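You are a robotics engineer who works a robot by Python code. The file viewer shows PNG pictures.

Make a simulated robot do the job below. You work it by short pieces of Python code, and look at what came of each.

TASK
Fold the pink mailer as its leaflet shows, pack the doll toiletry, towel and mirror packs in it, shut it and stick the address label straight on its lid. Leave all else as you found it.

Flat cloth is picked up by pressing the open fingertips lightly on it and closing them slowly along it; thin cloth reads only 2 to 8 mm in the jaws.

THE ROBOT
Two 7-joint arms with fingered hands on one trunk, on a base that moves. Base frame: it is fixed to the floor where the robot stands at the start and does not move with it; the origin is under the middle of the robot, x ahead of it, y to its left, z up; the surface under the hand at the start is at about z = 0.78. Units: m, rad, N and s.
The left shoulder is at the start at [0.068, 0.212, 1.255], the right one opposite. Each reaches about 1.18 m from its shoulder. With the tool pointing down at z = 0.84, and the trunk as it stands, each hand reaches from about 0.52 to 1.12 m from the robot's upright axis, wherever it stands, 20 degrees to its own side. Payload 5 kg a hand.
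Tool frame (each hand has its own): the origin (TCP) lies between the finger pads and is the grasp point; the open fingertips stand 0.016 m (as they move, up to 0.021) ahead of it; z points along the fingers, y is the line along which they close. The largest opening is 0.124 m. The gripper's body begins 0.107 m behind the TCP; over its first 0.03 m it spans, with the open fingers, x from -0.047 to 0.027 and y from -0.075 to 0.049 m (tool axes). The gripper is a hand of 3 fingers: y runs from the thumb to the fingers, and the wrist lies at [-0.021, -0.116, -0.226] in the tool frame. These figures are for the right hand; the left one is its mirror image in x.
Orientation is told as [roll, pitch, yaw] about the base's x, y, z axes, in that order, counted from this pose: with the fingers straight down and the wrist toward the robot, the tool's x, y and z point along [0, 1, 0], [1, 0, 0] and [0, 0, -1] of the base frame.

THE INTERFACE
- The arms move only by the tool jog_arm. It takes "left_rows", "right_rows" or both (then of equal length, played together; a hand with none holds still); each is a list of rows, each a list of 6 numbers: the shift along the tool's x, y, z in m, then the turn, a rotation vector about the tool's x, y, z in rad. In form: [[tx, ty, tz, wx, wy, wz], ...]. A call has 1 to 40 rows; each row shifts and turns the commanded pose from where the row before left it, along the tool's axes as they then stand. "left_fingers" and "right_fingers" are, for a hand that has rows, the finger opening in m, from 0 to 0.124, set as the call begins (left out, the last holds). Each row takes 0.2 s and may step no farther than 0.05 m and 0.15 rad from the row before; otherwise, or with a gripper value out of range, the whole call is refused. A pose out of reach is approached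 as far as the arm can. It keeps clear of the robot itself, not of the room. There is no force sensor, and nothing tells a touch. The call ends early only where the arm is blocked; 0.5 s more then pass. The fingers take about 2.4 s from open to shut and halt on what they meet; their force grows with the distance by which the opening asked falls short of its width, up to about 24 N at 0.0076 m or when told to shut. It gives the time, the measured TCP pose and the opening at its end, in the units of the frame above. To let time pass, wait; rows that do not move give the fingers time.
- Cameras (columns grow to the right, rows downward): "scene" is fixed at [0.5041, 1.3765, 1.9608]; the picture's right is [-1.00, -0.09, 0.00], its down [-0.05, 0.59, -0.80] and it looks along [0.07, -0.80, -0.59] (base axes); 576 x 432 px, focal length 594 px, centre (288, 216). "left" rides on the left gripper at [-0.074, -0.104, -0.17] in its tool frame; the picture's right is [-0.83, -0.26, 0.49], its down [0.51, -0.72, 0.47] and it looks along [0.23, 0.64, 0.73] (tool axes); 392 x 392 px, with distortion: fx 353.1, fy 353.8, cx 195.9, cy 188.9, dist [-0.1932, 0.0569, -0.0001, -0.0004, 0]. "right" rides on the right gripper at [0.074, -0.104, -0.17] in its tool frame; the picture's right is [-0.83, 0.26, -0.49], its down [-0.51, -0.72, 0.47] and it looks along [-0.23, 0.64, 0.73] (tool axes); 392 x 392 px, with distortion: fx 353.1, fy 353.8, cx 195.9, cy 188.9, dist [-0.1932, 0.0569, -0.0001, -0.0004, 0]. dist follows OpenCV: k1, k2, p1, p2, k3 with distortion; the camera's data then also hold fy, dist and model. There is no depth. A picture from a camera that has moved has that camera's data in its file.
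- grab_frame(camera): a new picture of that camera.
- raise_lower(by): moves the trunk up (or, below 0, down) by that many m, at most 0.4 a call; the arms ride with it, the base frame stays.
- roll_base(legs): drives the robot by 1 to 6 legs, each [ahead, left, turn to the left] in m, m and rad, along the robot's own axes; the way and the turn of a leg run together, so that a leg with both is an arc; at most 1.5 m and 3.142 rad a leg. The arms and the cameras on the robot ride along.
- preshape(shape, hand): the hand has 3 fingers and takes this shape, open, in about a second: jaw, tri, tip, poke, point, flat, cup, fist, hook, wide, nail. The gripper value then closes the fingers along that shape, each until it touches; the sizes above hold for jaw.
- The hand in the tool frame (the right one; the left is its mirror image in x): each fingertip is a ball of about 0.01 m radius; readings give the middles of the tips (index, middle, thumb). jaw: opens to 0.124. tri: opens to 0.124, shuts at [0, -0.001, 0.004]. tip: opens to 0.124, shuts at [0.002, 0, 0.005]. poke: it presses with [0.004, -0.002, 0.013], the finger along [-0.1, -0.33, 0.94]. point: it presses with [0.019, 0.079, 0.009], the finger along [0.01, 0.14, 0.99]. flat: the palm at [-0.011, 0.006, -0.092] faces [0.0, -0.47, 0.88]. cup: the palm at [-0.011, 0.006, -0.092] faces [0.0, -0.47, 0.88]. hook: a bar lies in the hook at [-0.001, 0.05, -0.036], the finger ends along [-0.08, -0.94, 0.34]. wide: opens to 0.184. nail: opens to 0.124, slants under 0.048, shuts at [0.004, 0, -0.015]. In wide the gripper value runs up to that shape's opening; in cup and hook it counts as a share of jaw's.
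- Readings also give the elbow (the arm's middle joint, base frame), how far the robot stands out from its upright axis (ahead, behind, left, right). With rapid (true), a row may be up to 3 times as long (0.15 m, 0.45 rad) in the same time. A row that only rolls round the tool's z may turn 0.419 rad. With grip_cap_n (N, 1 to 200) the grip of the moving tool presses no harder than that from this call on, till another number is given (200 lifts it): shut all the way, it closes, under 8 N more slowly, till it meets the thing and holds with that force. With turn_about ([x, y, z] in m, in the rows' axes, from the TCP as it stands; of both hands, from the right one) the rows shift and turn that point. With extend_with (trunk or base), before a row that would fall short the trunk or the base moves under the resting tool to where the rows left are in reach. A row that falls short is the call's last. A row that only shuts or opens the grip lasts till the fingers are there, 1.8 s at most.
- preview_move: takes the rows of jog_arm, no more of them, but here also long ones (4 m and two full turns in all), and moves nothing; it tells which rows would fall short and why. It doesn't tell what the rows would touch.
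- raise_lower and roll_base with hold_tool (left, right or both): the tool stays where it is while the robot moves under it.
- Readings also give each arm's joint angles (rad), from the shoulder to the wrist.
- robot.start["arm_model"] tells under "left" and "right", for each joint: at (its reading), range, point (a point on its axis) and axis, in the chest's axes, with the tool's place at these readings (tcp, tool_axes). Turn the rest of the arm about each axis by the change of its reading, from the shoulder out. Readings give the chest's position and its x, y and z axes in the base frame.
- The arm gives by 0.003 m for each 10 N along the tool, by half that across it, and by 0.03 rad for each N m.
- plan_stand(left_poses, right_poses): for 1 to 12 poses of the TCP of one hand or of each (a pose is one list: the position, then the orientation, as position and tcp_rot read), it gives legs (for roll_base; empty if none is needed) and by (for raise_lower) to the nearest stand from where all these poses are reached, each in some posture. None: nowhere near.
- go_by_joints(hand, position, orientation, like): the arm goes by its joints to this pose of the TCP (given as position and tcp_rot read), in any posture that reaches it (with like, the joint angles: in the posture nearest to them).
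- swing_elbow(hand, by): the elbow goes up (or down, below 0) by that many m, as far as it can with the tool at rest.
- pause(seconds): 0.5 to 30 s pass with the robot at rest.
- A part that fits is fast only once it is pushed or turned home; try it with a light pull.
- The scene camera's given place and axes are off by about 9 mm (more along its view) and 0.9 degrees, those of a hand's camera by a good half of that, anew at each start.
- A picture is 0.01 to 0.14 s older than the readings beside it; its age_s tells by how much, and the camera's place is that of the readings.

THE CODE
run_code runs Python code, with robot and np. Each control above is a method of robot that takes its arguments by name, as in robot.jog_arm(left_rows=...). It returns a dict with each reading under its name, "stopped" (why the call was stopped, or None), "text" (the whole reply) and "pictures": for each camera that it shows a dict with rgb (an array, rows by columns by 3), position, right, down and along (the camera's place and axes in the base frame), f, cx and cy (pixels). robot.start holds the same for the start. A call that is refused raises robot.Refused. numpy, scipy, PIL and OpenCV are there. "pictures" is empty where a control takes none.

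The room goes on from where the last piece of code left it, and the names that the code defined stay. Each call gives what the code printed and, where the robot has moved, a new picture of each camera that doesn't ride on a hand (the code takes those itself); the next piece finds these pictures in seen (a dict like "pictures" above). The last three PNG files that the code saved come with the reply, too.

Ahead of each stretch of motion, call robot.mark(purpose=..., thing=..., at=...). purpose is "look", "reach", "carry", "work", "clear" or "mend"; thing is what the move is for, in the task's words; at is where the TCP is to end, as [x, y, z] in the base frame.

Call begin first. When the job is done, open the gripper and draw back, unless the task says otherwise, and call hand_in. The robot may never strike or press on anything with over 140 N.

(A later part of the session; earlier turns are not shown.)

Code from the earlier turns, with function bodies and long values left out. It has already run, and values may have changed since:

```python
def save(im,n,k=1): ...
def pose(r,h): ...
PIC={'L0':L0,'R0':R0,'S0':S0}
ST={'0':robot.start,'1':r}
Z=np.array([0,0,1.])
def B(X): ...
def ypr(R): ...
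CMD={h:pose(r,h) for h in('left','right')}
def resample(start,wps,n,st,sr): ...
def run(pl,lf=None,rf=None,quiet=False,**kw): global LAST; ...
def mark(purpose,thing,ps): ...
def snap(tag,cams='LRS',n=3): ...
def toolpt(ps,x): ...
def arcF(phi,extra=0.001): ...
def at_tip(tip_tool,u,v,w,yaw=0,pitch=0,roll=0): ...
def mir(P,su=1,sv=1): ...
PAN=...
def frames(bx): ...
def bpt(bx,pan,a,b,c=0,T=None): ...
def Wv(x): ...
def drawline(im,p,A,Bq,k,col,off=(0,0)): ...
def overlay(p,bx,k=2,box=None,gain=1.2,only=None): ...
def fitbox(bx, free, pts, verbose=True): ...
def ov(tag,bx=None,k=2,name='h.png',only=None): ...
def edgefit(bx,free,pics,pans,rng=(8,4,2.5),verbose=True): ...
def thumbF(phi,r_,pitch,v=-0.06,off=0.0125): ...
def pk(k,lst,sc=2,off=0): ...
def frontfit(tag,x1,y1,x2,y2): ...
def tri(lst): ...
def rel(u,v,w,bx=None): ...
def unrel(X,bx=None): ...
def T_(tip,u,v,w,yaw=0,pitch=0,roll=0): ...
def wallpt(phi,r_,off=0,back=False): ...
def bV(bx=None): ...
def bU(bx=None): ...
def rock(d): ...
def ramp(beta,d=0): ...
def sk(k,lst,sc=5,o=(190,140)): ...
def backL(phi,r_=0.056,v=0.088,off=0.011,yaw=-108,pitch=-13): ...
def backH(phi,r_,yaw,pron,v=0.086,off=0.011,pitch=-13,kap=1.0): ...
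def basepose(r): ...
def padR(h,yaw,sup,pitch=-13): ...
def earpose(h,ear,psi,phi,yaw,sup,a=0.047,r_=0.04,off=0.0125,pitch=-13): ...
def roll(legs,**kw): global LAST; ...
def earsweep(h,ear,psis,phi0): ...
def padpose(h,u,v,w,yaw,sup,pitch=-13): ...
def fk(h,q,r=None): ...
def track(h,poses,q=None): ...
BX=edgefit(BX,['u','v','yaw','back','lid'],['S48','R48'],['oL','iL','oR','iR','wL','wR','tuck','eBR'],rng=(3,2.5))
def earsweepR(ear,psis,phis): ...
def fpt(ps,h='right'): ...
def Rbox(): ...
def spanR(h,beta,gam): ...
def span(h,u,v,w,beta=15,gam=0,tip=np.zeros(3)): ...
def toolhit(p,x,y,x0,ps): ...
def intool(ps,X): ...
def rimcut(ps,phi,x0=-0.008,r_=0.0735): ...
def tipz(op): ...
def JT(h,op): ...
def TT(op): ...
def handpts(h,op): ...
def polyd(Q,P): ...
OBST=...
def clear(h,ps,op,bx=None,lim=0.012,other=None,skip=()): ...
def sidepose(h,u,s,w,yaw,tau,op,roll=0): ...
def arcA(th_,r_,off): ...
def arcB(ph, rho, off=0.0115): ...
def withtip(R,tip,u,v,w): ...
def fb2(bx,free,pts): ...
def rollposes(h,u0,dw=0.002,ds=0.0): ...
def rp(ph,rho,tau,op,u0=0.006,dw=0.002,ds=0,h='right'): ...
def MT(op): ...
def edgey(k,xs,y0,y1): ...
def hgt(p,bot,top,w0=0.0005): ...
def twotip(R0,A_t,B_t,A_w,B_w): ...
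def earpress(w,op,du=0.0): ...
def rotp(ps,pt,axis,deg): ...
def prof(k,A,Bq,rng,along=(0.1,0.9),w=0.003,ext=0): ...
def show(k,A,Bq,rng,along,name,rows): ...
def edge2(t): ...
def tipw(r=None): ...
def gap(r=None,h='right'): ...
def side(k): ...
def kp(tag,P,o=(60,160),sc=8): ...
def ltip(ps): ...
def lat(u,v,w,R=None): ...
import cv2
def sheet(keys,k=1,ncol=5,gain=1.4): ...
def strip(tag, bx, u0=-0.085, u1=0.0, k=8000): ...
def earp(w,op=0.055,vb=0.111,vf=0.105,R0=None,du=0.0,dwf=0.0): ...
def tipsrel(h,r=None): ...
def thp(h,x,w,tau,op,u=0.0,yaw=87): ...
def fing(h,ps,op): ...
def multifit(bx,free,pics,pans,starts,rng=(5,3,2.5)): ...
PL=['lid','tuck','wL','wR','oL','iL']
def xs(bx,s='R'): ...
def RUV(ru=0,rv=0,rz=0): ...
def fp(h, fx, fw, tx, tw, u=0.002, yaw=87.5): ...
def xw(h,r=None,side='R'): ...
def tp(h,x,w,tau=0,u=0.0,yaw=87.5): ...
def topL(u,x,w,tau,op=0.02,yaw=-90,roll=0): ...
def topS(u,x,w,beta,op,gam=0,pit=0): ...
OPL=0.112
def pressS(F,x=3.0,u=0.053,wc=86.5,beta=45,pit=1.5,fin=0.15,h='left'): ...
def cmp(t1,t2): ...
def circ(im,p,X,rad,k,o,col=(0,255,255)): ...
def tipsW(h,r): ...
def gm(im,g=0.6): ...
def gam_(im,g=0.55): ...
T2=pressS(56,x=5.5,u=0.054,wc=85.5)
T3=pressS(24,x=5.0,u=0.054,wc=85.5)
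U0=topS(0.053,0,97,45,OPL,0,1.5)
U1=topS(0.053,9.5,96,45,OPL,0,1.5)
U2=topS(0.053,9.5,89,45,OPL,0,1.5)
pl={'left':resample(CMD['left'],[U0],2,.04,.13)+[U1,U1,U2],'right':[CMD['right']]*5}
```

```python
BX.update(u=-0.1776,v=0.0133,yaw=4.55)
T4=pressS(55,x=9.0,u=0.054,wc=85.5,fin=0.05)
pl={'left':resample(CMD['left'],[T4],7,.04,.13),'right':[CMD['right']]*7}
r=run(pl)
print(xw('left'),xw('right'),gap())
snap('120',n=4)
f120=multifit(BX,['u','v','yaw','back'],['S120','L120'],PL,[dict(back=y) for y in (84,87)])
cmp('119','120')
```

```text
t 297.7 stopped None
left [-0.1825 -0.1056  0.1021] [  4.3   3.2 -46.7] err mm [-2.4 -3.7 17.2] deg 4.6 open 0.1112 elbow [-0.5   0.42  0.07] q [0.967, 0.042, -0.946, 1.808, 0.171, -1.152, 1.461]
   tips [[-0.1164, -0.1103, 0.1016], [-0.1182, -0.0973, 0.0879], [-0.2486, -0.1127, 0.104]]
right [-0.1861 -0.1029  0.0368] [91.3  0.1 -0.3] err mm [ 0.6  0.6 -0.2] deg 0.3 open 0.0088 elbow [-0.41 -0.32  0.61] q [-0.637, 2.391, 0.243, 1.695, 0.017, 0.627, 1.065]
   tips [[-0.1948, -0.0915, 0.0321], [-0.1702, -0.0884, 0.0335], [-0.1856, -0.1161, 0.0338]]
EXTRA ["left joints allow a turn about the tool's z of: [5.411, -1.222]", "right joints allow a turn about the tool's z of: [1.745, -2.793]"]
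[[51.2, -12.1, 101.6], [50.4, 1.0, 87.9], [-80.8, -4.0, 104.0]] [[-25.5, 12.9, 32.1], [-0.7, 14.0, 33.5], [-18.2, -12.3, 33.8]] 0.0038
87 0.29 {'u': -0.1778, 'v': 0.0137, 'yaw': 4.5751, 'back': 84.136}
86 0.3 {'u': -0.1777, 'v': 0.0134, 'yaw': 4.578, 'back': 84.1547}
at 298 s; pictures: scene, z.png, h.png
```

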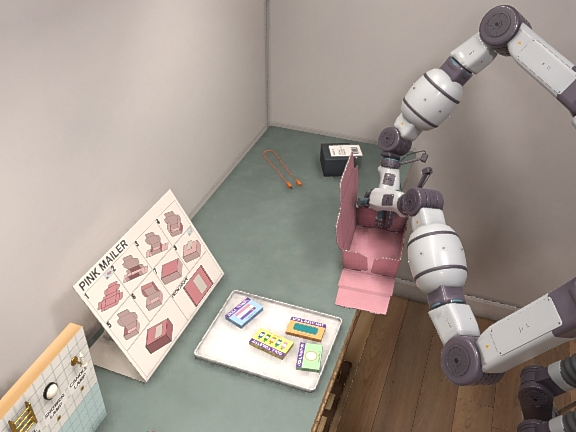

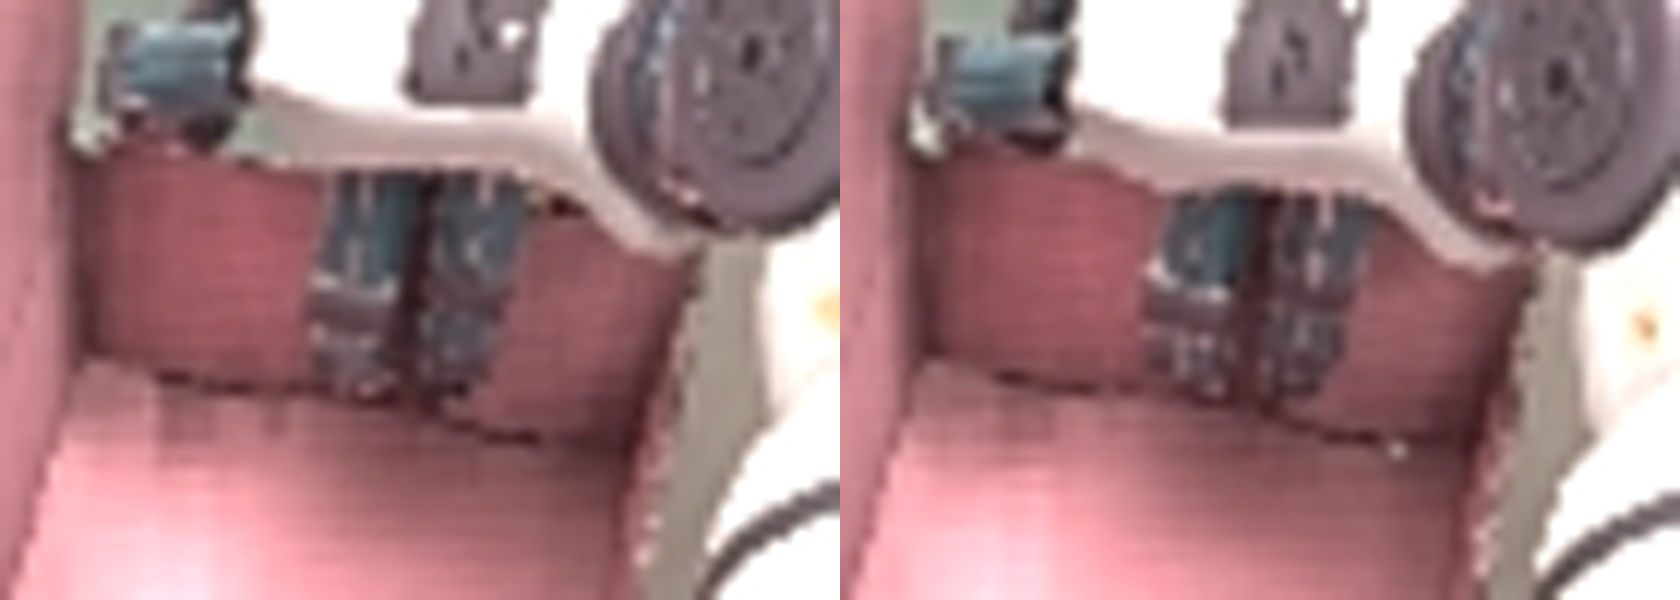

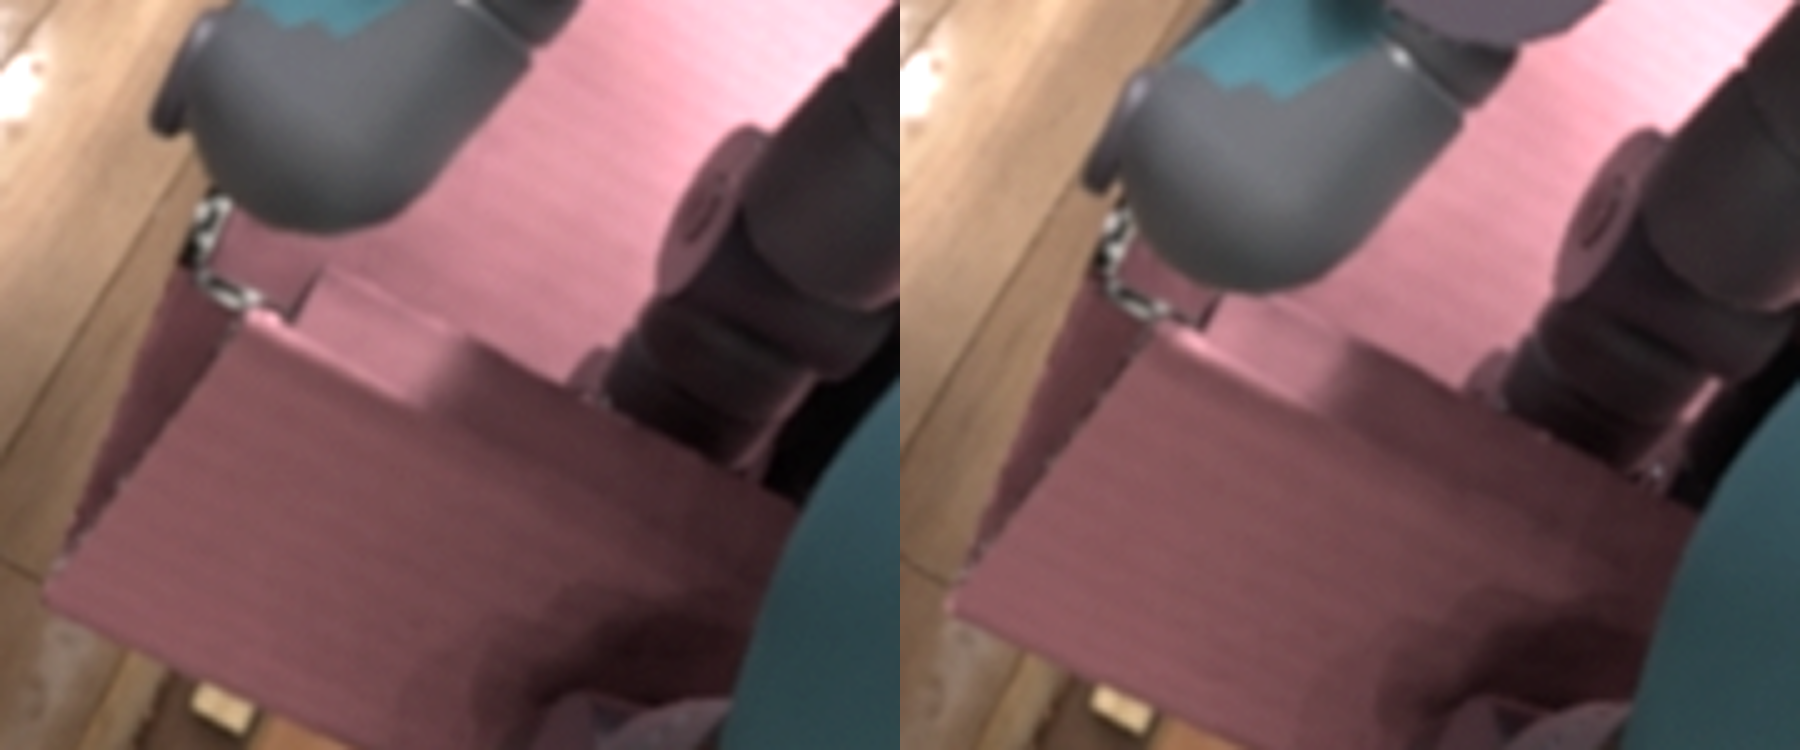

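```python
T5=pressS(15,x=10.5,u=0.054,wc=87.5,fin=0.1)
cR3=(CMD['right'][0]+0.0025*(Wv(rel(0,1,0))-Wv(rel(0,0,0))),CMD['right'][1])
pl={'left':[CMD['left']]+resample(CMD['left'],[T5],8,.04,.13),'right':[cR3]*9}
mark('mend','tabs of the right inner wall',T5)
r=run(pl,rf=0.016)
print(xw('left'),xw('right'),gap())
snap('121',n=5)
f121=multifit(BX,['u','v','yaw','back'],['S121','L121'],PL,[dict(back=y) for y in (84,87)])
cmp('120','121')
```

```text
t 300.0 stopped None
left [-0.1818 -0.1038  0.1031] [  3.9   1.7 -45.5] err mm [-1.8 -3.   4.2] deg 1.7 open 0.112 elbow [-0.5   0.42  0.07] q [0.976, 0.047, -0.962, 1.819, 0.152, -1.159, 1.459]
   tips [[-0.1157, -0.109, 0.1041], [-0.1175, -0.0874, 0.0835], [-0.248, -0.1104, 0.1032]]
right [-0.1879 -0.0991  0.038 ] [91.4  0.1  0. ] err mm [-1.   1.9  1. ] deg 0.1 open 0.016 elbow [-0.41 -0.31  0.61] q [-0.632, 2.393, 0.243, 1.703, 0.017, 0.623, 1.068]
   tips [[-0.197, -0.0838, 0.0332], [-0.1714, -0.0814, 0.0333], [-0.1856, -0.1168, 0.035]]
EXTRA ["left joints allow a turn about the tool's z of: [5.236, -1.222]", "right joints allow a turn about the tool's z of: [1.745, -2.618]"]
[[52.0, -10.8, 104.1], [51.9, 10.8, 83.5], [-80.0, -1.7, 103.2]] [[-27.0, 20.7, 33.2], [-1.4, 21.1, 33.3], [-18.3, -13.0, 35.0]] 0.0122
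92 0.42 {'u': -0.1867, 'v': 0.0208, 'yaw': 9.249, 'back': 84.2766}
48 1.36 {'u': -0.1782, 'v': -0.0023, 'yaw': 9.0159, 'back': 85.0227}
at 300 s; pictures: scene, z.png, h.png
```

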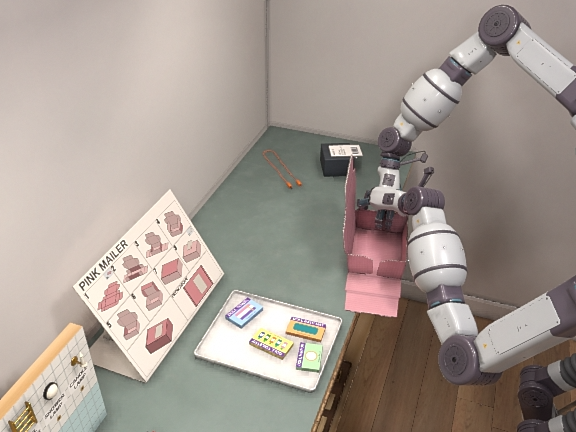

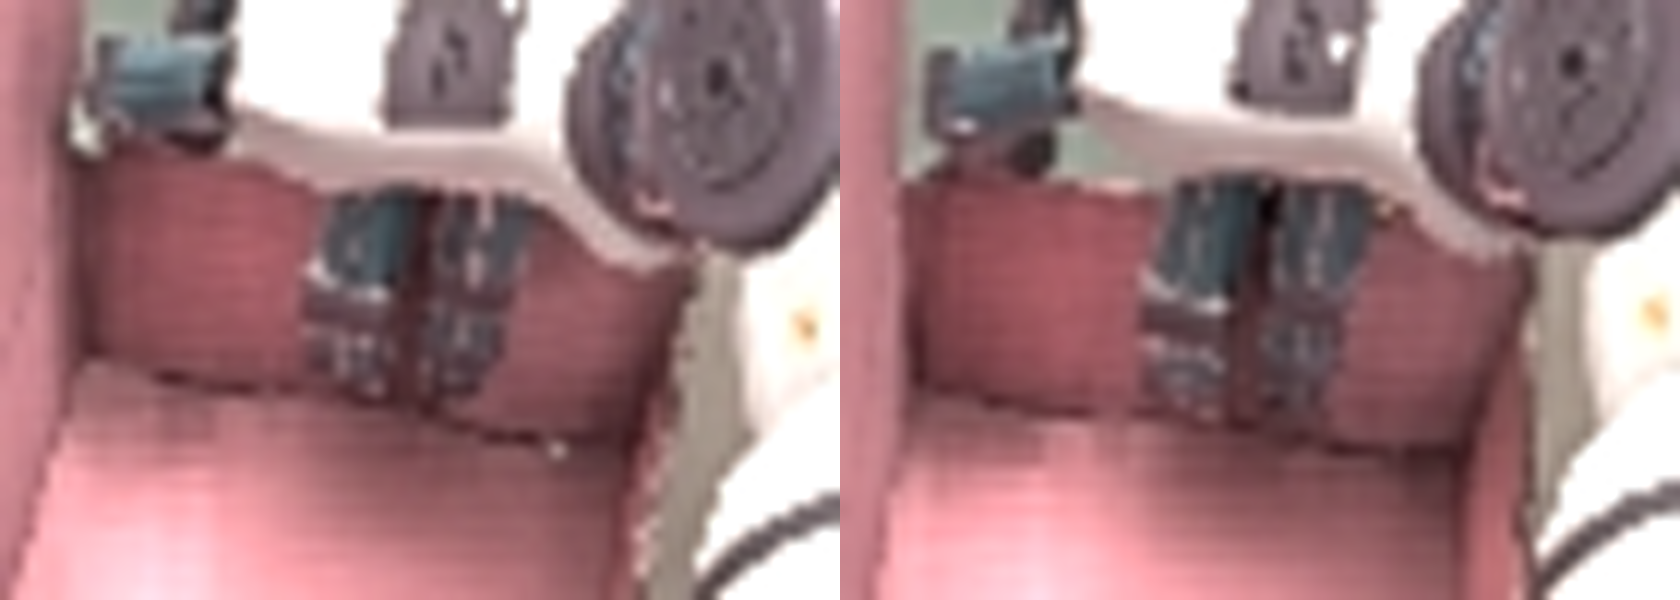

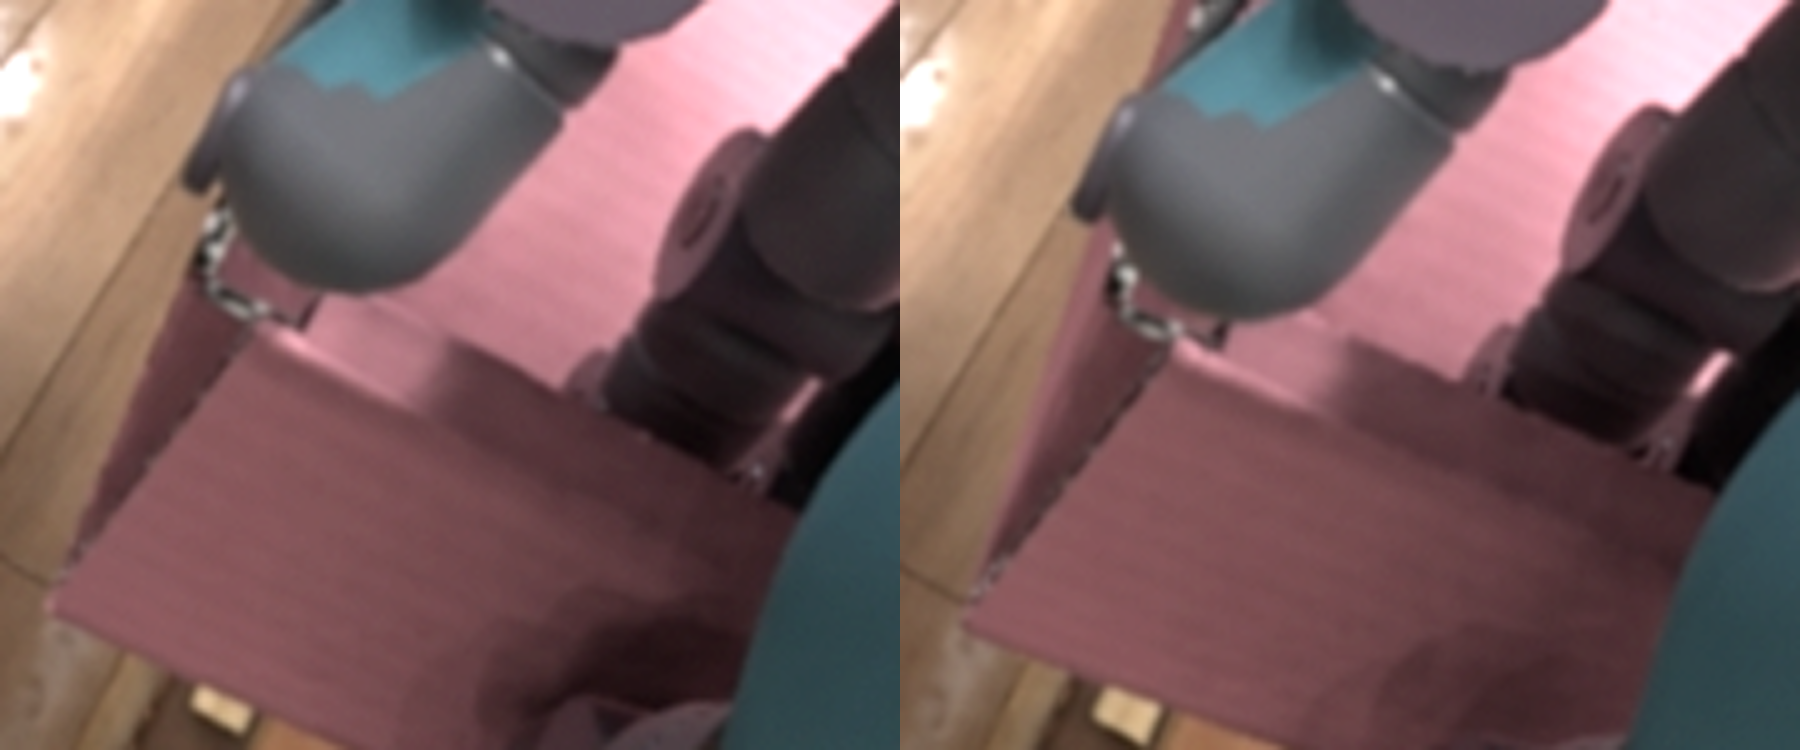

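```python
V0=topS(0.053,6,99,45,OPL,0,1.5)
pl={'left':resample(CMD['left'],[V0],3,.04,.13),'right':[CMD['right']]*3}
r=run(pl)
snap('122',n=5)
f122=multifit(f121,['u','v','yaw','back'],['S122','L122'],PL,[dict(yaw=y,v=v) for y in (6,9) for v in (0.012,0.02)])
BX.update({k:f122[k] for k in ('u','v','yaw','back')})
print(xw('left'),xw('right'),gap())
cmp('121','122')
```

```text
t 302.0 stopped None
left [-0.1821 -0.1061  0.1126] [  5.    1.1 -44.9] err mm [-1.6 -0.3 -2.3] deg 0.6 open 0.1119 elbow [-0.5   0.41  0.08] q [0.981, 0.031, -0.96, 1.829, 0.124, -1.196, 1.468]
   tips [[-0.116, -0.11, 0.1142], [-0.1174, -0.0922, 0.0965], [-0.2482, -0.1139, 0.112]]
right [-0.1874 -0.1008  0.0369] [91.2  0.2  0. ] err mm [-0.5  0.1 -0.1] deg 0.2 open 0.0149 elbow [-0.42 -0.32  0.62] q [-0.63, 2.391, 0.241, 1.705, 0.017, 0.621, 1.068]
   tips [[-0.1969, -0.0849, 0.0317], [-0.1714, -0.0835, 0.0326], [-0.1865, -0.1178, 0.0338]]
EXTRA ["left joints allow a turn about the tool's z of: [5.236, -1.222]", "right joints allow a turn about the tool's z of: [1.571, -2.269]"]
66 0.42 {'u': -0.1917, 'v': 0.0129, 'yaw': 12.2637, 'back': 83.9453}
63 0.49 {'u': -0.1915, 'v': 0.0127, 'yaw': 12.3086, 'back': 83.9428}
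[[47.8, -20.2, 114.2], [50.2, -2.5, 96.5], [-82.2, 4.0, 112.0]] [[-25.9, 21.5, 31.7], [-0.7, 17.5, 32.6], [-22.7, -12.9, 33.8]] 0.0121
at 302 s; pictures: scene, z.png, h.png
```

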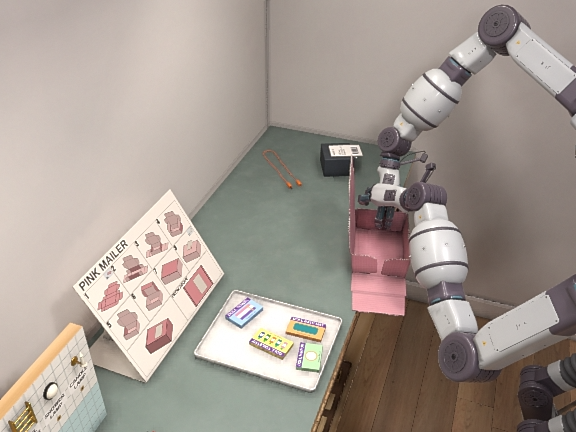

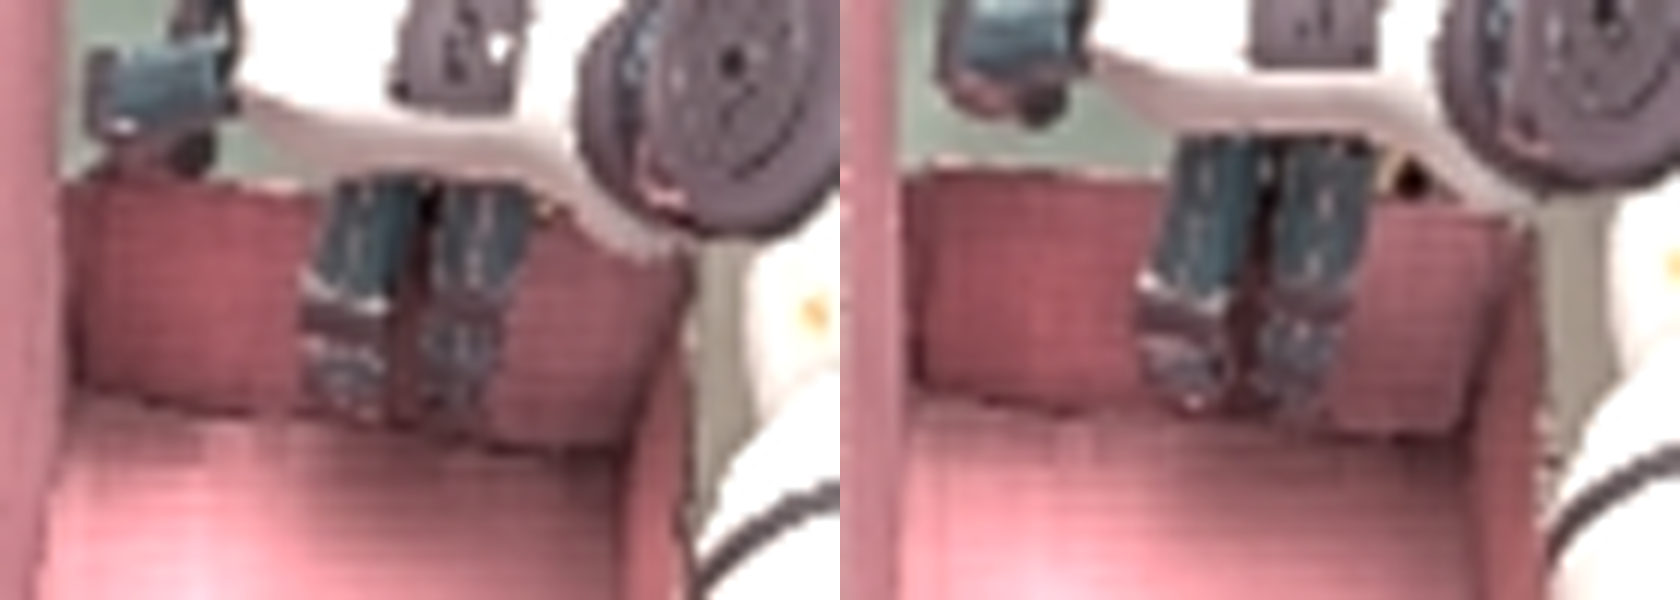

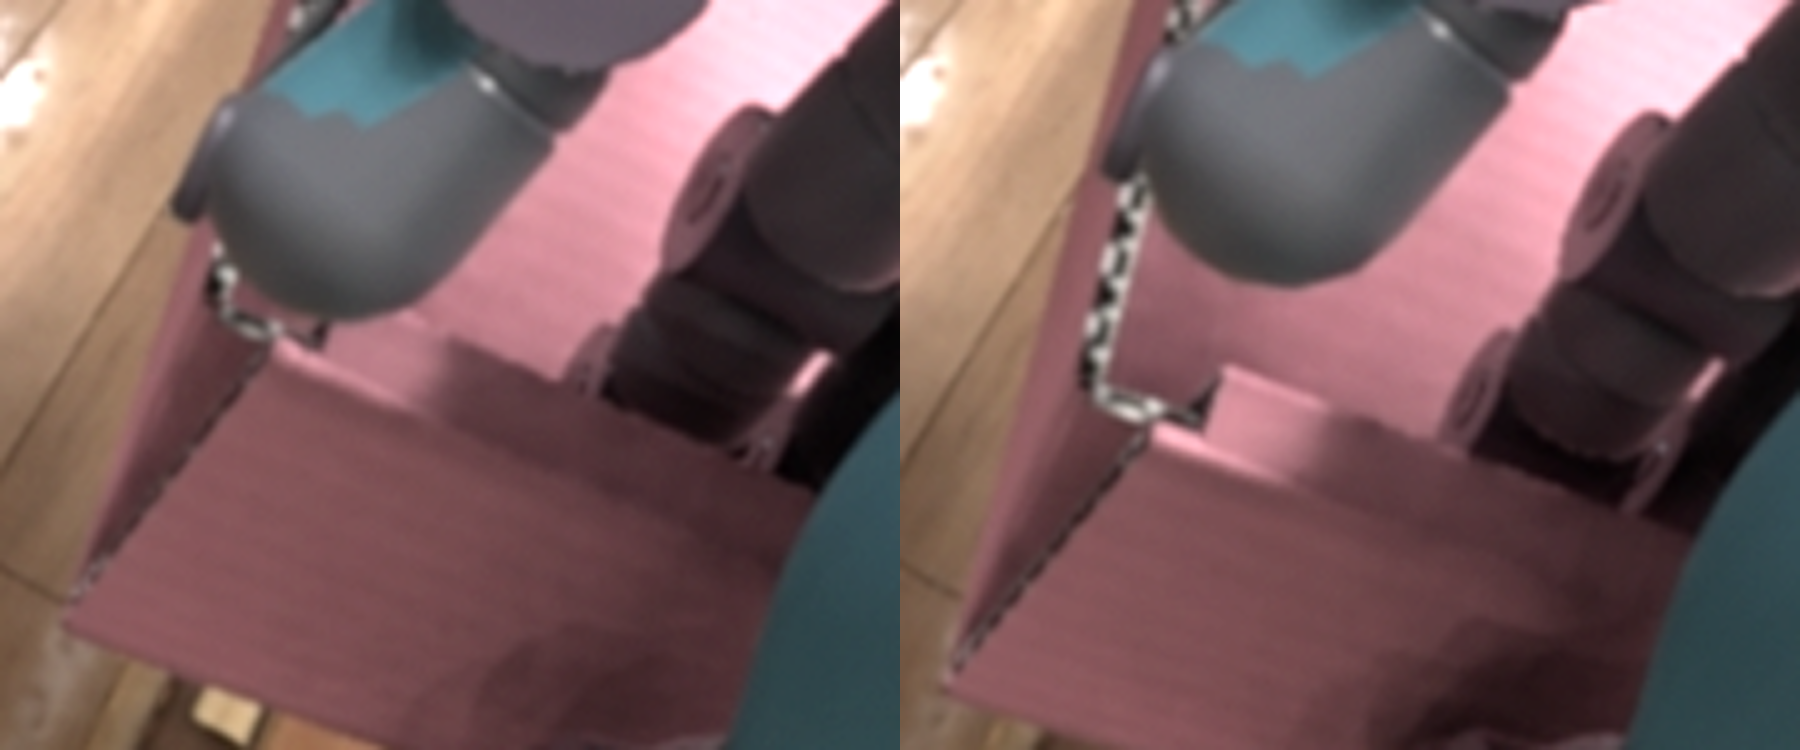

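```python
def clearv(h,ps,op,bx,other=None,skip=()):
    s=clear(h,ps,op,bx,lim=0.02,other=other,skip=skip); 
    return (float(s.split(' ')[0].split(':')[1]) if s else 20),s
BXs=dict(BX); BX.update(u=-0.095,v=0.010,yaw=2,back=87,front=87,oR=90,bR=60,iR=115)
Rp_=tp('right',3,33,0,u=-0.018)
res=[]
for op in (0.0,0.03,0.06,0.09,0.12):
  for yaw in (-90,-75,-60,-45,-30):
    for pit in (-15,-25,-35,-45):
      for roll in (-15,0,15):
        for u in (0.04,0.05):
          ps=T_(MT(op),u,-(0.116-0.021),0.0131,yaw,pit,roll)
          nm,X,rad=handpts('left',op); Y=unrel(B(ps[0]+X@ps[1].T)); isT=np.array([n in('midT','idxT') for n in nm])
          cw=((Y[:,1]+0.116-0.0115-rad)[(~isT)&(Y[:,2]<0.09)]).min(); ct=(Y[:,1]+0.116-0.0115-rad)[isT].min(); cb=(Y[:,2]-0.0036-rad)[[n not in('mid','midT','idx','idxT') for n in nm]].min()
          if cw<-0.003 or ct<-0.002 or cb<0.004 or (Y[:,2]-0.0036-rad).min()<-0.002: continue
          c,s=clearv('left',ps,op,BX,other=(Rp_,0.01),skip=('base','table','iR','oR','bR','eBR'))
          res.append((c,op,yaw,pit,roll,u,round(cw*1000),round(ct*1000),s))
res.sort(key=lambda a:-a[0])
for a in res[:15]: print(a)
BX.update(BXs)
```

```text
at 302 s; pictures: none, as the robot has not moved
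```

```python
BXs=dict(BX); BX.update(u=-0.095,v=0.010,yaw=2,back=87,front=87,oR=90,bR=60,iR=115)
res=[];res0=[]
for op in (0.0,0.03,0.06,0.09,0.12):
  for yaw in (-90,-75,-60,-45,-30,-15,0):
    for pit in (10,0,-10,-20,-30,-45):
      for roll in (-45,-30,-15,0,15,30,45):
          u=0.045
          ps=T_(JT('left',op),u,-(0.116-0.021),0.0131,yaw,pit,roll)
          nm,X,rad=handpts('left',op); Y=unrel(B(ps[0]+X@ps[1].T)); nm=np.array(nm)
          isF=np.isin(nm,['midT','idxT']); isTh=np.char.startswith(nm,'th')
          # shift so that the finger tips just touch base and wall
          dw=-(Y[isF,2]-0.0036-rad[isF]).min(); dx=-(Y[isF,1]+0.116-0.0115-rad[isF]).min()
          Y=Y+[0,dx,dw]; ps=(ps[0]+dw*Z+dx*(Wv(rel(0,1,0))-Wv(rel(0,0,0))),ps[1])
          m=(~isF)&(Y[:,2]<0.09); cw=(Y[m,1]+0.116-0.0115-rad[m]).min(); cb=(Y[isTh,2]-0.0036-rad[isTh]).min()
          if cw<-0.002 or cb<0.003: continue
          c,s=clearv('left',ps,op,BX,other=(Rp_,0.01),skip=('base','table','iR','oR','bR','eBR'))
          res.append((c,op,yaw,pit,roll,round(cw*1000),round(cb*1000),s))
res.sort(key=lambda a:-a[0])
print(len(res))
for a in res[:25]: print(a)
BX.update(BXs)
```

```text
155
(4.0, 0.09, 0, 10, -45, 7, 31, 'thT-front:4 th-OTHERidx:7 idx-back:8 idx-lid:9 thT-eFR:14')
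(4.0, 0.12, -45, 0, -15, 2, 5, 'mid-back:4 palm-OTHERmid:4 mid-lid:5 thT-front:9')
(3.0, 0.09, -15, 0, -45, 11, 12, 'mid-back:3 thT-front:4 mid-lid:8 idxT-OTHERmidT:24')
(3.0, 0.09, -15, 0, -30, 7, 9, 'thT-front:3 mid-back:6 mid-lid:8 palm-OTHERmid:16')
(1.0, 0.09, 0, 0, -45, 7, 12, 'thT-front:1 thT-eFR:14 mid-back:14 idx-lid:17 th-OTHERidx:18')
(-0.0, 0.03, 0, -10, -45, 7, 3, 'thT-OTHERmidT:-0 mid-back:5 mid-lid:10 neck-front:11 thT-eFR:13')
(0.0, 0.09, 0, 0, -30, 8, 9, 'thT-front:0 th-OTHERidx:4 mid-back:15 thT-eFR:15 idx-lid:17')
(-1.0, 0.09, -30, 0, -15, 1, 5, 'palm-OTHERmid:-1 mid-back:3 mid-lid:4 thT-front:13')
(-1.0, 0.09, -15, 10, -30, 7, 28, 'mid-back:-1 mid-lid:-0 thT-front:7 th-OTHERidx:10')
(-2.0, 0.06, -15, 0, -30, 6, 9, 'mid-back:-2 mid-lid:-1 th-OTHERidx:7')
(-2.0, 0.09, -45, 0, -15, 0, 5, 'mid-lid:-2 mid-back:-2 palm-OTHERmid:8')
(-2.0, 0.09, -15, 10, -45, 11, 31, 'mid-back:-2 mid-lid:-0 thT-front:7 th-OTHERidx:17')
(-2.0, 0.12, -60, 0, -15, 0, 5, 'mid-lid:-2 mid-back:-1 palm-OTHERmid:13 wrist-tuck:15 wrist-wL:16')
(-3.0, 0.0, 0, -10, -45, 7, 8, 'mid-back:-3 mid-lid:-2 th-OTHERmid:-2 neck-front:16')
(-3.0, 0.09, -30, 0, -30, 5, 9, 'mid-back:-3 mid-lid:-3 thT-front:14 idxT-OTHERmidT:21')
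(-3.0, 0.12, -45, 10, -15, 0, 29, 'mid-lid:-3 mid-back:-2 palm-OTHERmid:9 thT-front:12')
(-4.0, 0.06, -30, 0, -15, 0, 5, 'mid-lid:-4 mid-back:-4 palm-OTHERmid:2 idx-wR:16')
(-5.0, 0.06, -15, 0, -45, 10, 12, 'mid-back:-5 mid-lid:-3 thT-OTHERidxT:9')
(-5.0, 0.06, 0, 0, -45, 7, 12, 'thT-OTHERidxT:-5 mid-back:8 idx-lid:9 thT-eFR:14')
(-5.0, 0.09, -30, 10, -15, 0, 24, 'mid-lid:-5 mid-back:-5 palm-OTHERmid:6 idx-wR:14 thT-front:16')
(-6.0, 0.03, 0, 0, -45, 7, 12, 'thT-OTHERmidT:-6 mid-back:-1 idx-lid:0 thT-eFR:13')
(-6.0, 0.09, 0, 10, -30, 8, 28, 'th-OTHERidx:-6 thT-front:4 idx-back:8 idx-lid:8 thT-eFR:15')
(-6.0, 0.12, -45, 0, -30, 5, 9, 'mid-lid:-6 mid-back:-6 thT-front:9 idxT-OTHERmidT:19')
(-7.0, 0.0, 0, -20, -45, 7, 4, 'neck-front:-7 th-OTHERmid:2 mid-back:3 mid-lid:6 wrist-eFL:13')
(-7.0, 0.06, 0, 0, -30, 8, 9, 'th-OTHERidx:-7 mid-back:8 idx-lid:9 thT-eFR:15')
at 302 s; pictures: none, as the robot has not moved
```

```python
import time
for k,v in PAN.items(): print(k,v[0],v[1],np.round(np.array(v[2]),4).tolist())
print(OBST)
snap('123')
```

```text
base None None [[-0.076, -0.116], [0.076, -0.116], [0.076, 0.116], [-0.076, 0.116]]
front base ((-0.076, 0), (0, 1, 0)) [[-0.076, -0.113], [-0.1495, -0.113], [-0.1495, -0.01], [-0.141, -0.006], [-0.141, 0.006], [-0.1495, 0.01], [-0.1495, 0.113], [-0.076, 0.113]]
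back base ((0.076, 0), (0, -1, 0)) [[0.076, -0.113], [0.1485, -0.113], [0.1485, 0.113], [0.076, 0.113]]
lid back ((0.1485, 0), (0, -1, 0)) [[0.1485, -0.105], [0.297, -0.105], [0.297, 0.105], [0.1485, 0.105]]
tuck lid ((0.297, 0), (0, -1, 0)) [[0.297, -0.101], [0.347, -0.101], [0.359, -0.096], [0.364, -0.083], [0.364, 0.083], [0.359, 0.096], [0.347, 0.101], [0.297, 0.101]]
eFL front ((0, 0.113), (1, 0, 0)) [[-0.08, 0.113], [-0.08, 0.181], [-0.084, 0.185], [-0.1313, 0.185], [-0.1437, 0.161], [-0.147, 0.113]]
eBL back ((0, 0.113), (1, 0, 0)) [[0.08, 0.113], [0.08, 0.181], [0.084, 0.185], [0.1313, 0.185], [0.1437, 0.161], [0.147, 0.113]]
wL lid ((0, 0.105), (1, 0, 0)) [[0.15, 0.105], [0.153, 0.118], [0.165, 0.135], [0.185, 0.151], [0.2146, 0.1685], [0.2683, 0.1685], [0.29, 0.105]]
oL base ((0, 0.116), (1, 0, 0)) [[-0.0775, 0.116], [-0.0775, 0.1885], [0.0775, 0.1885], [0.0775, 0.116]]
bL oL ((0, 0.1885), (1, 0, 0)) [[-0.0735, 0.1885], [-0.073, 0.1956], [0.073, 0.1956], [0.0735, 0.1885]]
iL bL ((0, 0.19555), (1, 0, 0)) [[-0.073, 0.1956], [-0.0702, 0.265], [-0.054, 0.265], [-0.053, 0.2696], [-0.027, 0.2696], [-0.026, 0.265], [0.026, 0.265], [0.027, 0.2696], [0.053, 0.2696], [0.054, 0.265], [0.0702, 0.265], [0.073, 0.1956]]
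eFR front ((0, -0.113), (-1, 0, 0)) [[-0.08, -0.113], [-0.08, -0.181], [-0.084, -0.185], [-0.1313, -0.185], [-0.1437, -0.161], [-0.147, -0.113]]
eBR back ((0, -0.113), (-1, 0, 0)) [[0.08, -0.113], [0.08, -0.181], [0.084, -0.185], [0.1313, -0.185], [0.1437, -0.161], [0.147, -0.113]]
wR lid ((0, -0.105), (-1, 0, 0)) [[0.15, -0.105], [0.153, -0.118], [0.165, -0.135], [0.185, -0.151], [0.2146, -0.1685], [0.2683, -0.1685], [0.29, -0.105]]
oR base ((0, -0.116), (-1, 0, 0)) [[-0.0775, -0.116], [-0.0775, -0.1885], [0.0775, -0.1885], [0.0775, -0.116]]
bR oR ((0, -0.1885), (-1, 0, 0)) [[-0.0735, -0.1885], [-0.073, -0.1956], [0.073, -0.1956], [0.0735, -0.1885]]
iR bR ((0, -0.19555), (-1, 0, 0)) [[-0.073, -0.1956], [-0.0702, -0.265], [-0.054, -0.265], [-0.053, -0.2696], [-0.027, -0.2696], [-0.026, -0.265], [0.026, -0.265], [0.027, -0.2696], [0.053, -0.2696], [0.054, -0.265], [0.0702, -0.265], [0.073, -0.1956]]
{'table': ((-0.199, -0.63, -0.06), (0.42, 1.5, 0.001)), 'stand': ((-0.03, -0.5, 0), (0.14, -0.34, 0.075)), 'tray': ((-0.166, 0.34, 0), (0.147, 0.587, 0.016)), 'room': ((-2, -1, -1), (1, -0.63, 2))}
at 302 s; pictures: none, as the robot has not moved
```

```python
save(PIC['S123']['rgb'],'s.png',2)
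save(np.hstack([cv2.resize(gm(PIC[c+'123']['rgb'],0.8),None,fx=2,fy=2,interpolation=cv2.INTER_CUBIC) for c in 'LR']),'h.png')
print(xw('right'),xw('left'),gap())
```

```text
[[-25.9, 21.5, 31.7], [-0.7, 17.5, 32.6], [-22.7, -12.9, 33.8]] [[47.8, -20.2, 114.2], [50.2, -2.5, 96.5], [-82.2, 4.0, 112.0]] 0.0121
at 302 s; pictures: s.png, h.png
```

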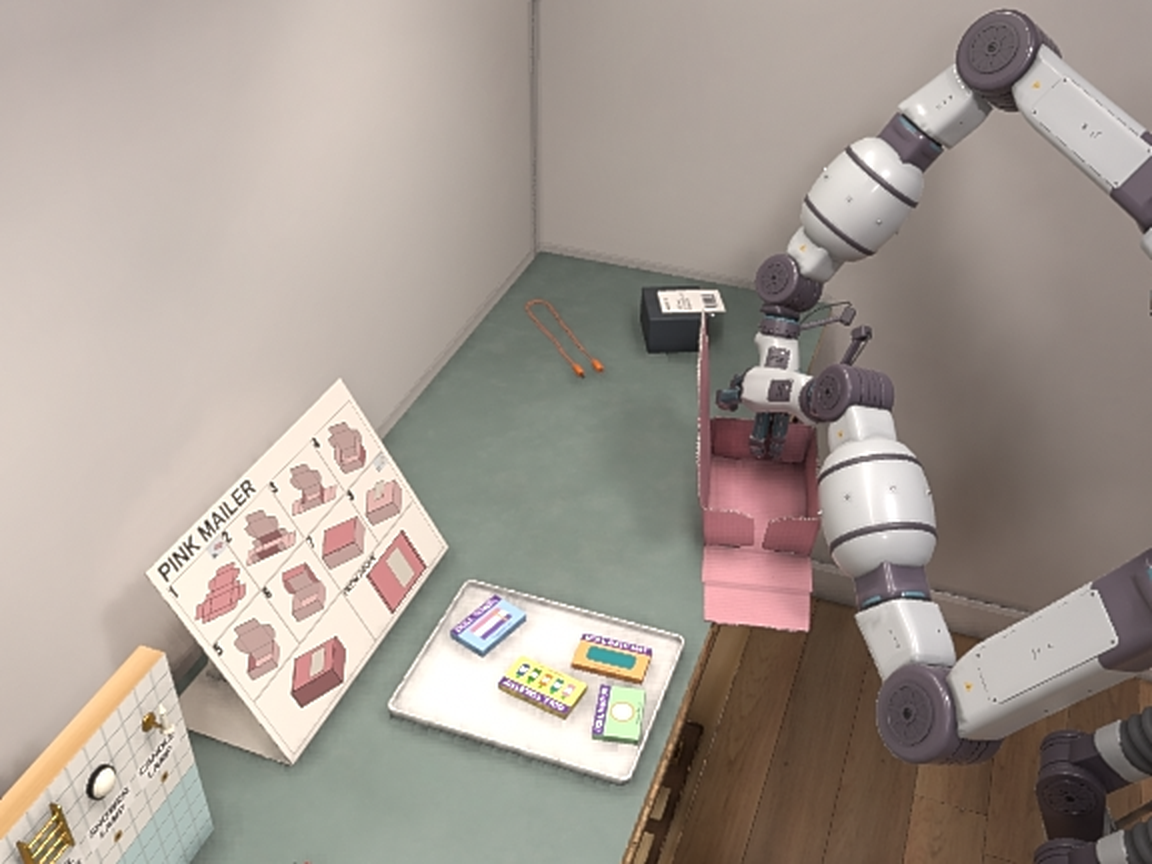

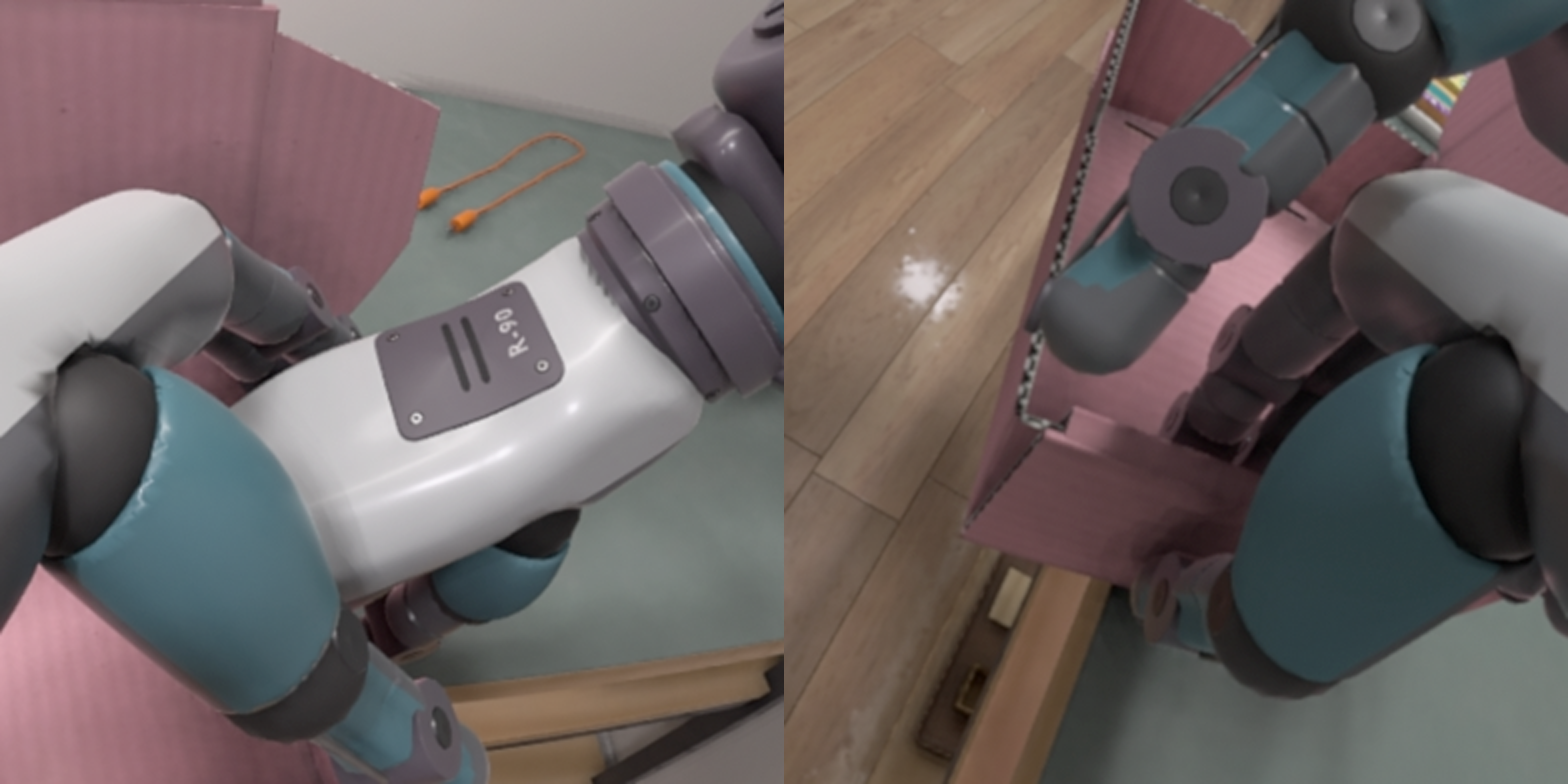

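```python
tags=[t for t in ST if t.isdigit() and int(t)>=90]
for t in tags:
    r=ST[t]; pl_,Rl=pose(r,'left'); pr,Rr=pose(r,'right')
    print(t,r['t'],'gap',gap(r),r['right_shape'],'R',B(pr).round(3),ypr(Rr).round(0),'L',B(pl_).round(3),ypr(Rl).round(0),r['left_shape'],r['left_opening'])
ks=['L'+t for t in tags if 'L'+t in PIC]
save(sheet(ks[:20],k=0.9,ncol=5),'a.png'); save(sheet(ks[20:],k=0.9,ncol=5),'b.png')
```

```text
90 239.4 gap 0.0013 wide R [-0.178 -0.104  0.02 ] [92. -1. -0.] L [-0.183 -0.107  0.094] [  2.  -1. -41.] wide 0.1005
91 241.1 gap 0.0061 wide R [-0.178 -0.105  0.02 ] [92. -1. -0.] L [-0.184 -0.111  0.101] [  1.  -1. -40.] wide 0.1017
92 241.1 gap 0.0061 wide R [-0.178 -0.105  0.02 ] [92. -1. -0.] L [-0.184 -0.111  0.101] [  1.  -1. -40.] wide 0.1017
93 242.7 gap 0.0056 wide R [-0.178 -0.105  0.021] [92. -1. -0.] L [-0.184 -0.106  0.095] [  2.  -1. -40.] wide 0.1012
94 243.8 gap 0.0036 wide R [-0.178 -0.105  0.021] [92. -1. -0.] L [-0.185 -0.108  0.098] [  1.  -2. -40.] wide 0.1023
95 245.1 gap 0.0235 wide R [-0.177 -0.106  0.02 ] [92. -1. -0.] L [-0.183 -0.11   0.104] [  1.  -1. -40.] wide 0.1013
96 247.5 gap 0.0382 wide R [-0.177 -0.106  0.02 ] [92. -1. -0.] L [-0.184 -0.111  0.11 ] [  2.  -0. -40.] wide 0.1012
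97 248.4 gap 0.0322 wide R [-0.177 -0.106  0.02 ] [92. -1. -0.] L [-0.184 -0.111  0.11 ] [  2.  -0. -40.] wide 0.1012
98 249.0 gap 0.0304 wide R [-0.177 -0.106  0.02 ] [92. -1. -0.] L [-0.184 -0.111  0.11 ] [  2.  -0. -40.] wide 0.1012
99 249.0 gap 0.0304 wide R [-0.177 -0.106  0.02 ] [92. -1. -0.] L [-0.184 -0.111  0.11 ] [  2.  -0. -40.] wide 0.1012
100 255.3 gap 0.0283 wide R [-0.175 -0.11   0.018] [92. -1. -0.] L [-0.184 -0.111  0.11 ] [  2.  -0. -40.] wide 0.1012
101 257.8 gap 0.036 wide R [-0.175 -0.11   0.019] [92. -1. -0.] L [-0.181 -0.127  0.105] [  2.  -0. -40.] wide 0.101
102 259.6 gap 0.0377 wide R [-0.175 -0.11   0.021] [92. -1. -0.] L [-0.18  -0.131  0.1  ] [  2.  -1. -40.] wide 0.1015
103 262.2 gap 0.0349 wide R [-0.176 -0.109  0.032] [92. -1. -0.] L [-0.183 -0.123  0.115] [  2.   1. -40.] wide 0.1013
104 264.1 gap 0.0389 wide R [-0.176 -0.11   0.021] [92. -1. -0.] L [-0.2    0.088  0.114] [  4.  -9. -40.] wide 0.0544
105 265.6 gap 0.0389 wide R [-0.176 -0.11   0.021] [92. -1. -0.] L [-0.192  0.095  0.089] [  3.  -9. -40.] wide 0.0552
106 268.4 gap 0.0842 wide R [-0.173 -0.094  0.08 ] [ 93. -21.  -0.] L [-0.191  0.098  0.085] [  2.  -9. -40.] wide 0.0552
107 270.3 gap 0.0482 wide R [-0.169 -0.098  0.056] [ 91. -18.  -0.] L [-0.19   0.096  0.081] [  2.  -9. -40.] wide 0.0554
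108 273.2 gap 0.1176 jaw R [-0.171 -0.098  0.056] [ 91. -18.  -0.] L [-0.182  0.045  0.027] [  0.  -0. -29.] wide 0.0556
109 275.6 gap 0.045 jaw R [-0.165 -0.143  0.089] [ 91. -45.  -0.] L [-0.182  0.045  0.027] [  0.  -0. -29.] wide 0.0556
110 278.7 gap 0.0505 jaw R [-0.168 -0.086  0.076] [ 92. -14.  -1.] L [-0.186  0.045  0.027] [  0.  -0. -29.] wide 0.0559
111 281.0 gap 0.0451 jaw R [-0.169 -0.098  0.079] [ 92. -38.  -0.] L [-0.185  0.046  0.026] [  0.   0. -29.] wide 0.0544
112 281.0 gap 0.0451 jaw R [-0.169 -0.098  0.079] [ 92. -38.  -0.] L [-0.185  0.046  0.026] [  0.   0. -29.] wide 0.0544
113 283.0 gap 0.0271 jaw R [-0.167 -0.093  0.052] [ 91. -11.  -0.] L [-0.183  0.047  0.027] [  0.   0. -29.] wide 0.0553
114 285.5 gap 0.014 jaw R [-0.186 -0.101  0.039] [91. -0. -0.] L [-0.182  0.046  0.028] [  0.  -0. -29.] wide 0.0552
115 287.7 gap 0.0119 jaw R [-0.187 -0.102  0.037] [91.  0. -0.] L [-0.183 -0.112  0.115] [  4.   1. -45.] wide 0.1111
116 289.4 gap 0.0097 jaw R [-0.188 -0.102  0.037] [91.  0. -0.] L [-0.185 -0.112  0.101] [  4.   2. -45.] wide 0.1115
117 291.1 gap 0.0088 jaw R [-0.188 -0.102  0.038] [91.  0. -0.] L [-0.185 -0.113  0.099] [  3.   3. -46.] wide 0.1112
118 293.2 gap 0.0025 jaw R [-0.188 -0.104  0.036] [91. -0. -0.] L [-0.183 -0.113  0.101] [  3.   2. -46.] wide 0.111
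119 295.5 gap 0.0035 jaw R [-0.186 -0.103  0.036] [91.  0. -0.] L [-0.186 -0.103  0.106] [  4.   1. -45.] wide 0.1118
120 297.7 gap 0.0038 jaw R [-0.186 -0.103  0.037] [91.  0. -0.] L [-0.182 -0.106  0.102] [  4.   3. -47.] wide 0.1112
121 300.0 gap 0.0122 jaw R [-0.188 -0.099  0.038] [91.  0.  0.] L [-0.182 -0.104  0.103] [  4.   2. -45.] wide 0.112
122 302.0 gap 0.0121 jaw R [-0.187 -0.101  0.037] [91.  0.  0.] L [-0.182 -0.106  0.113] [  5.   1. -45.] wide 0.1119
123 302.0 gap 0.0121 jaw R [-0.187 -0.101  0.037] [91.  0.  0.] L [-0.182 -0.106  0.113] [  5.   1. -45.] wide 0.1119
at 302 s; pictures: a.png, b.png
```

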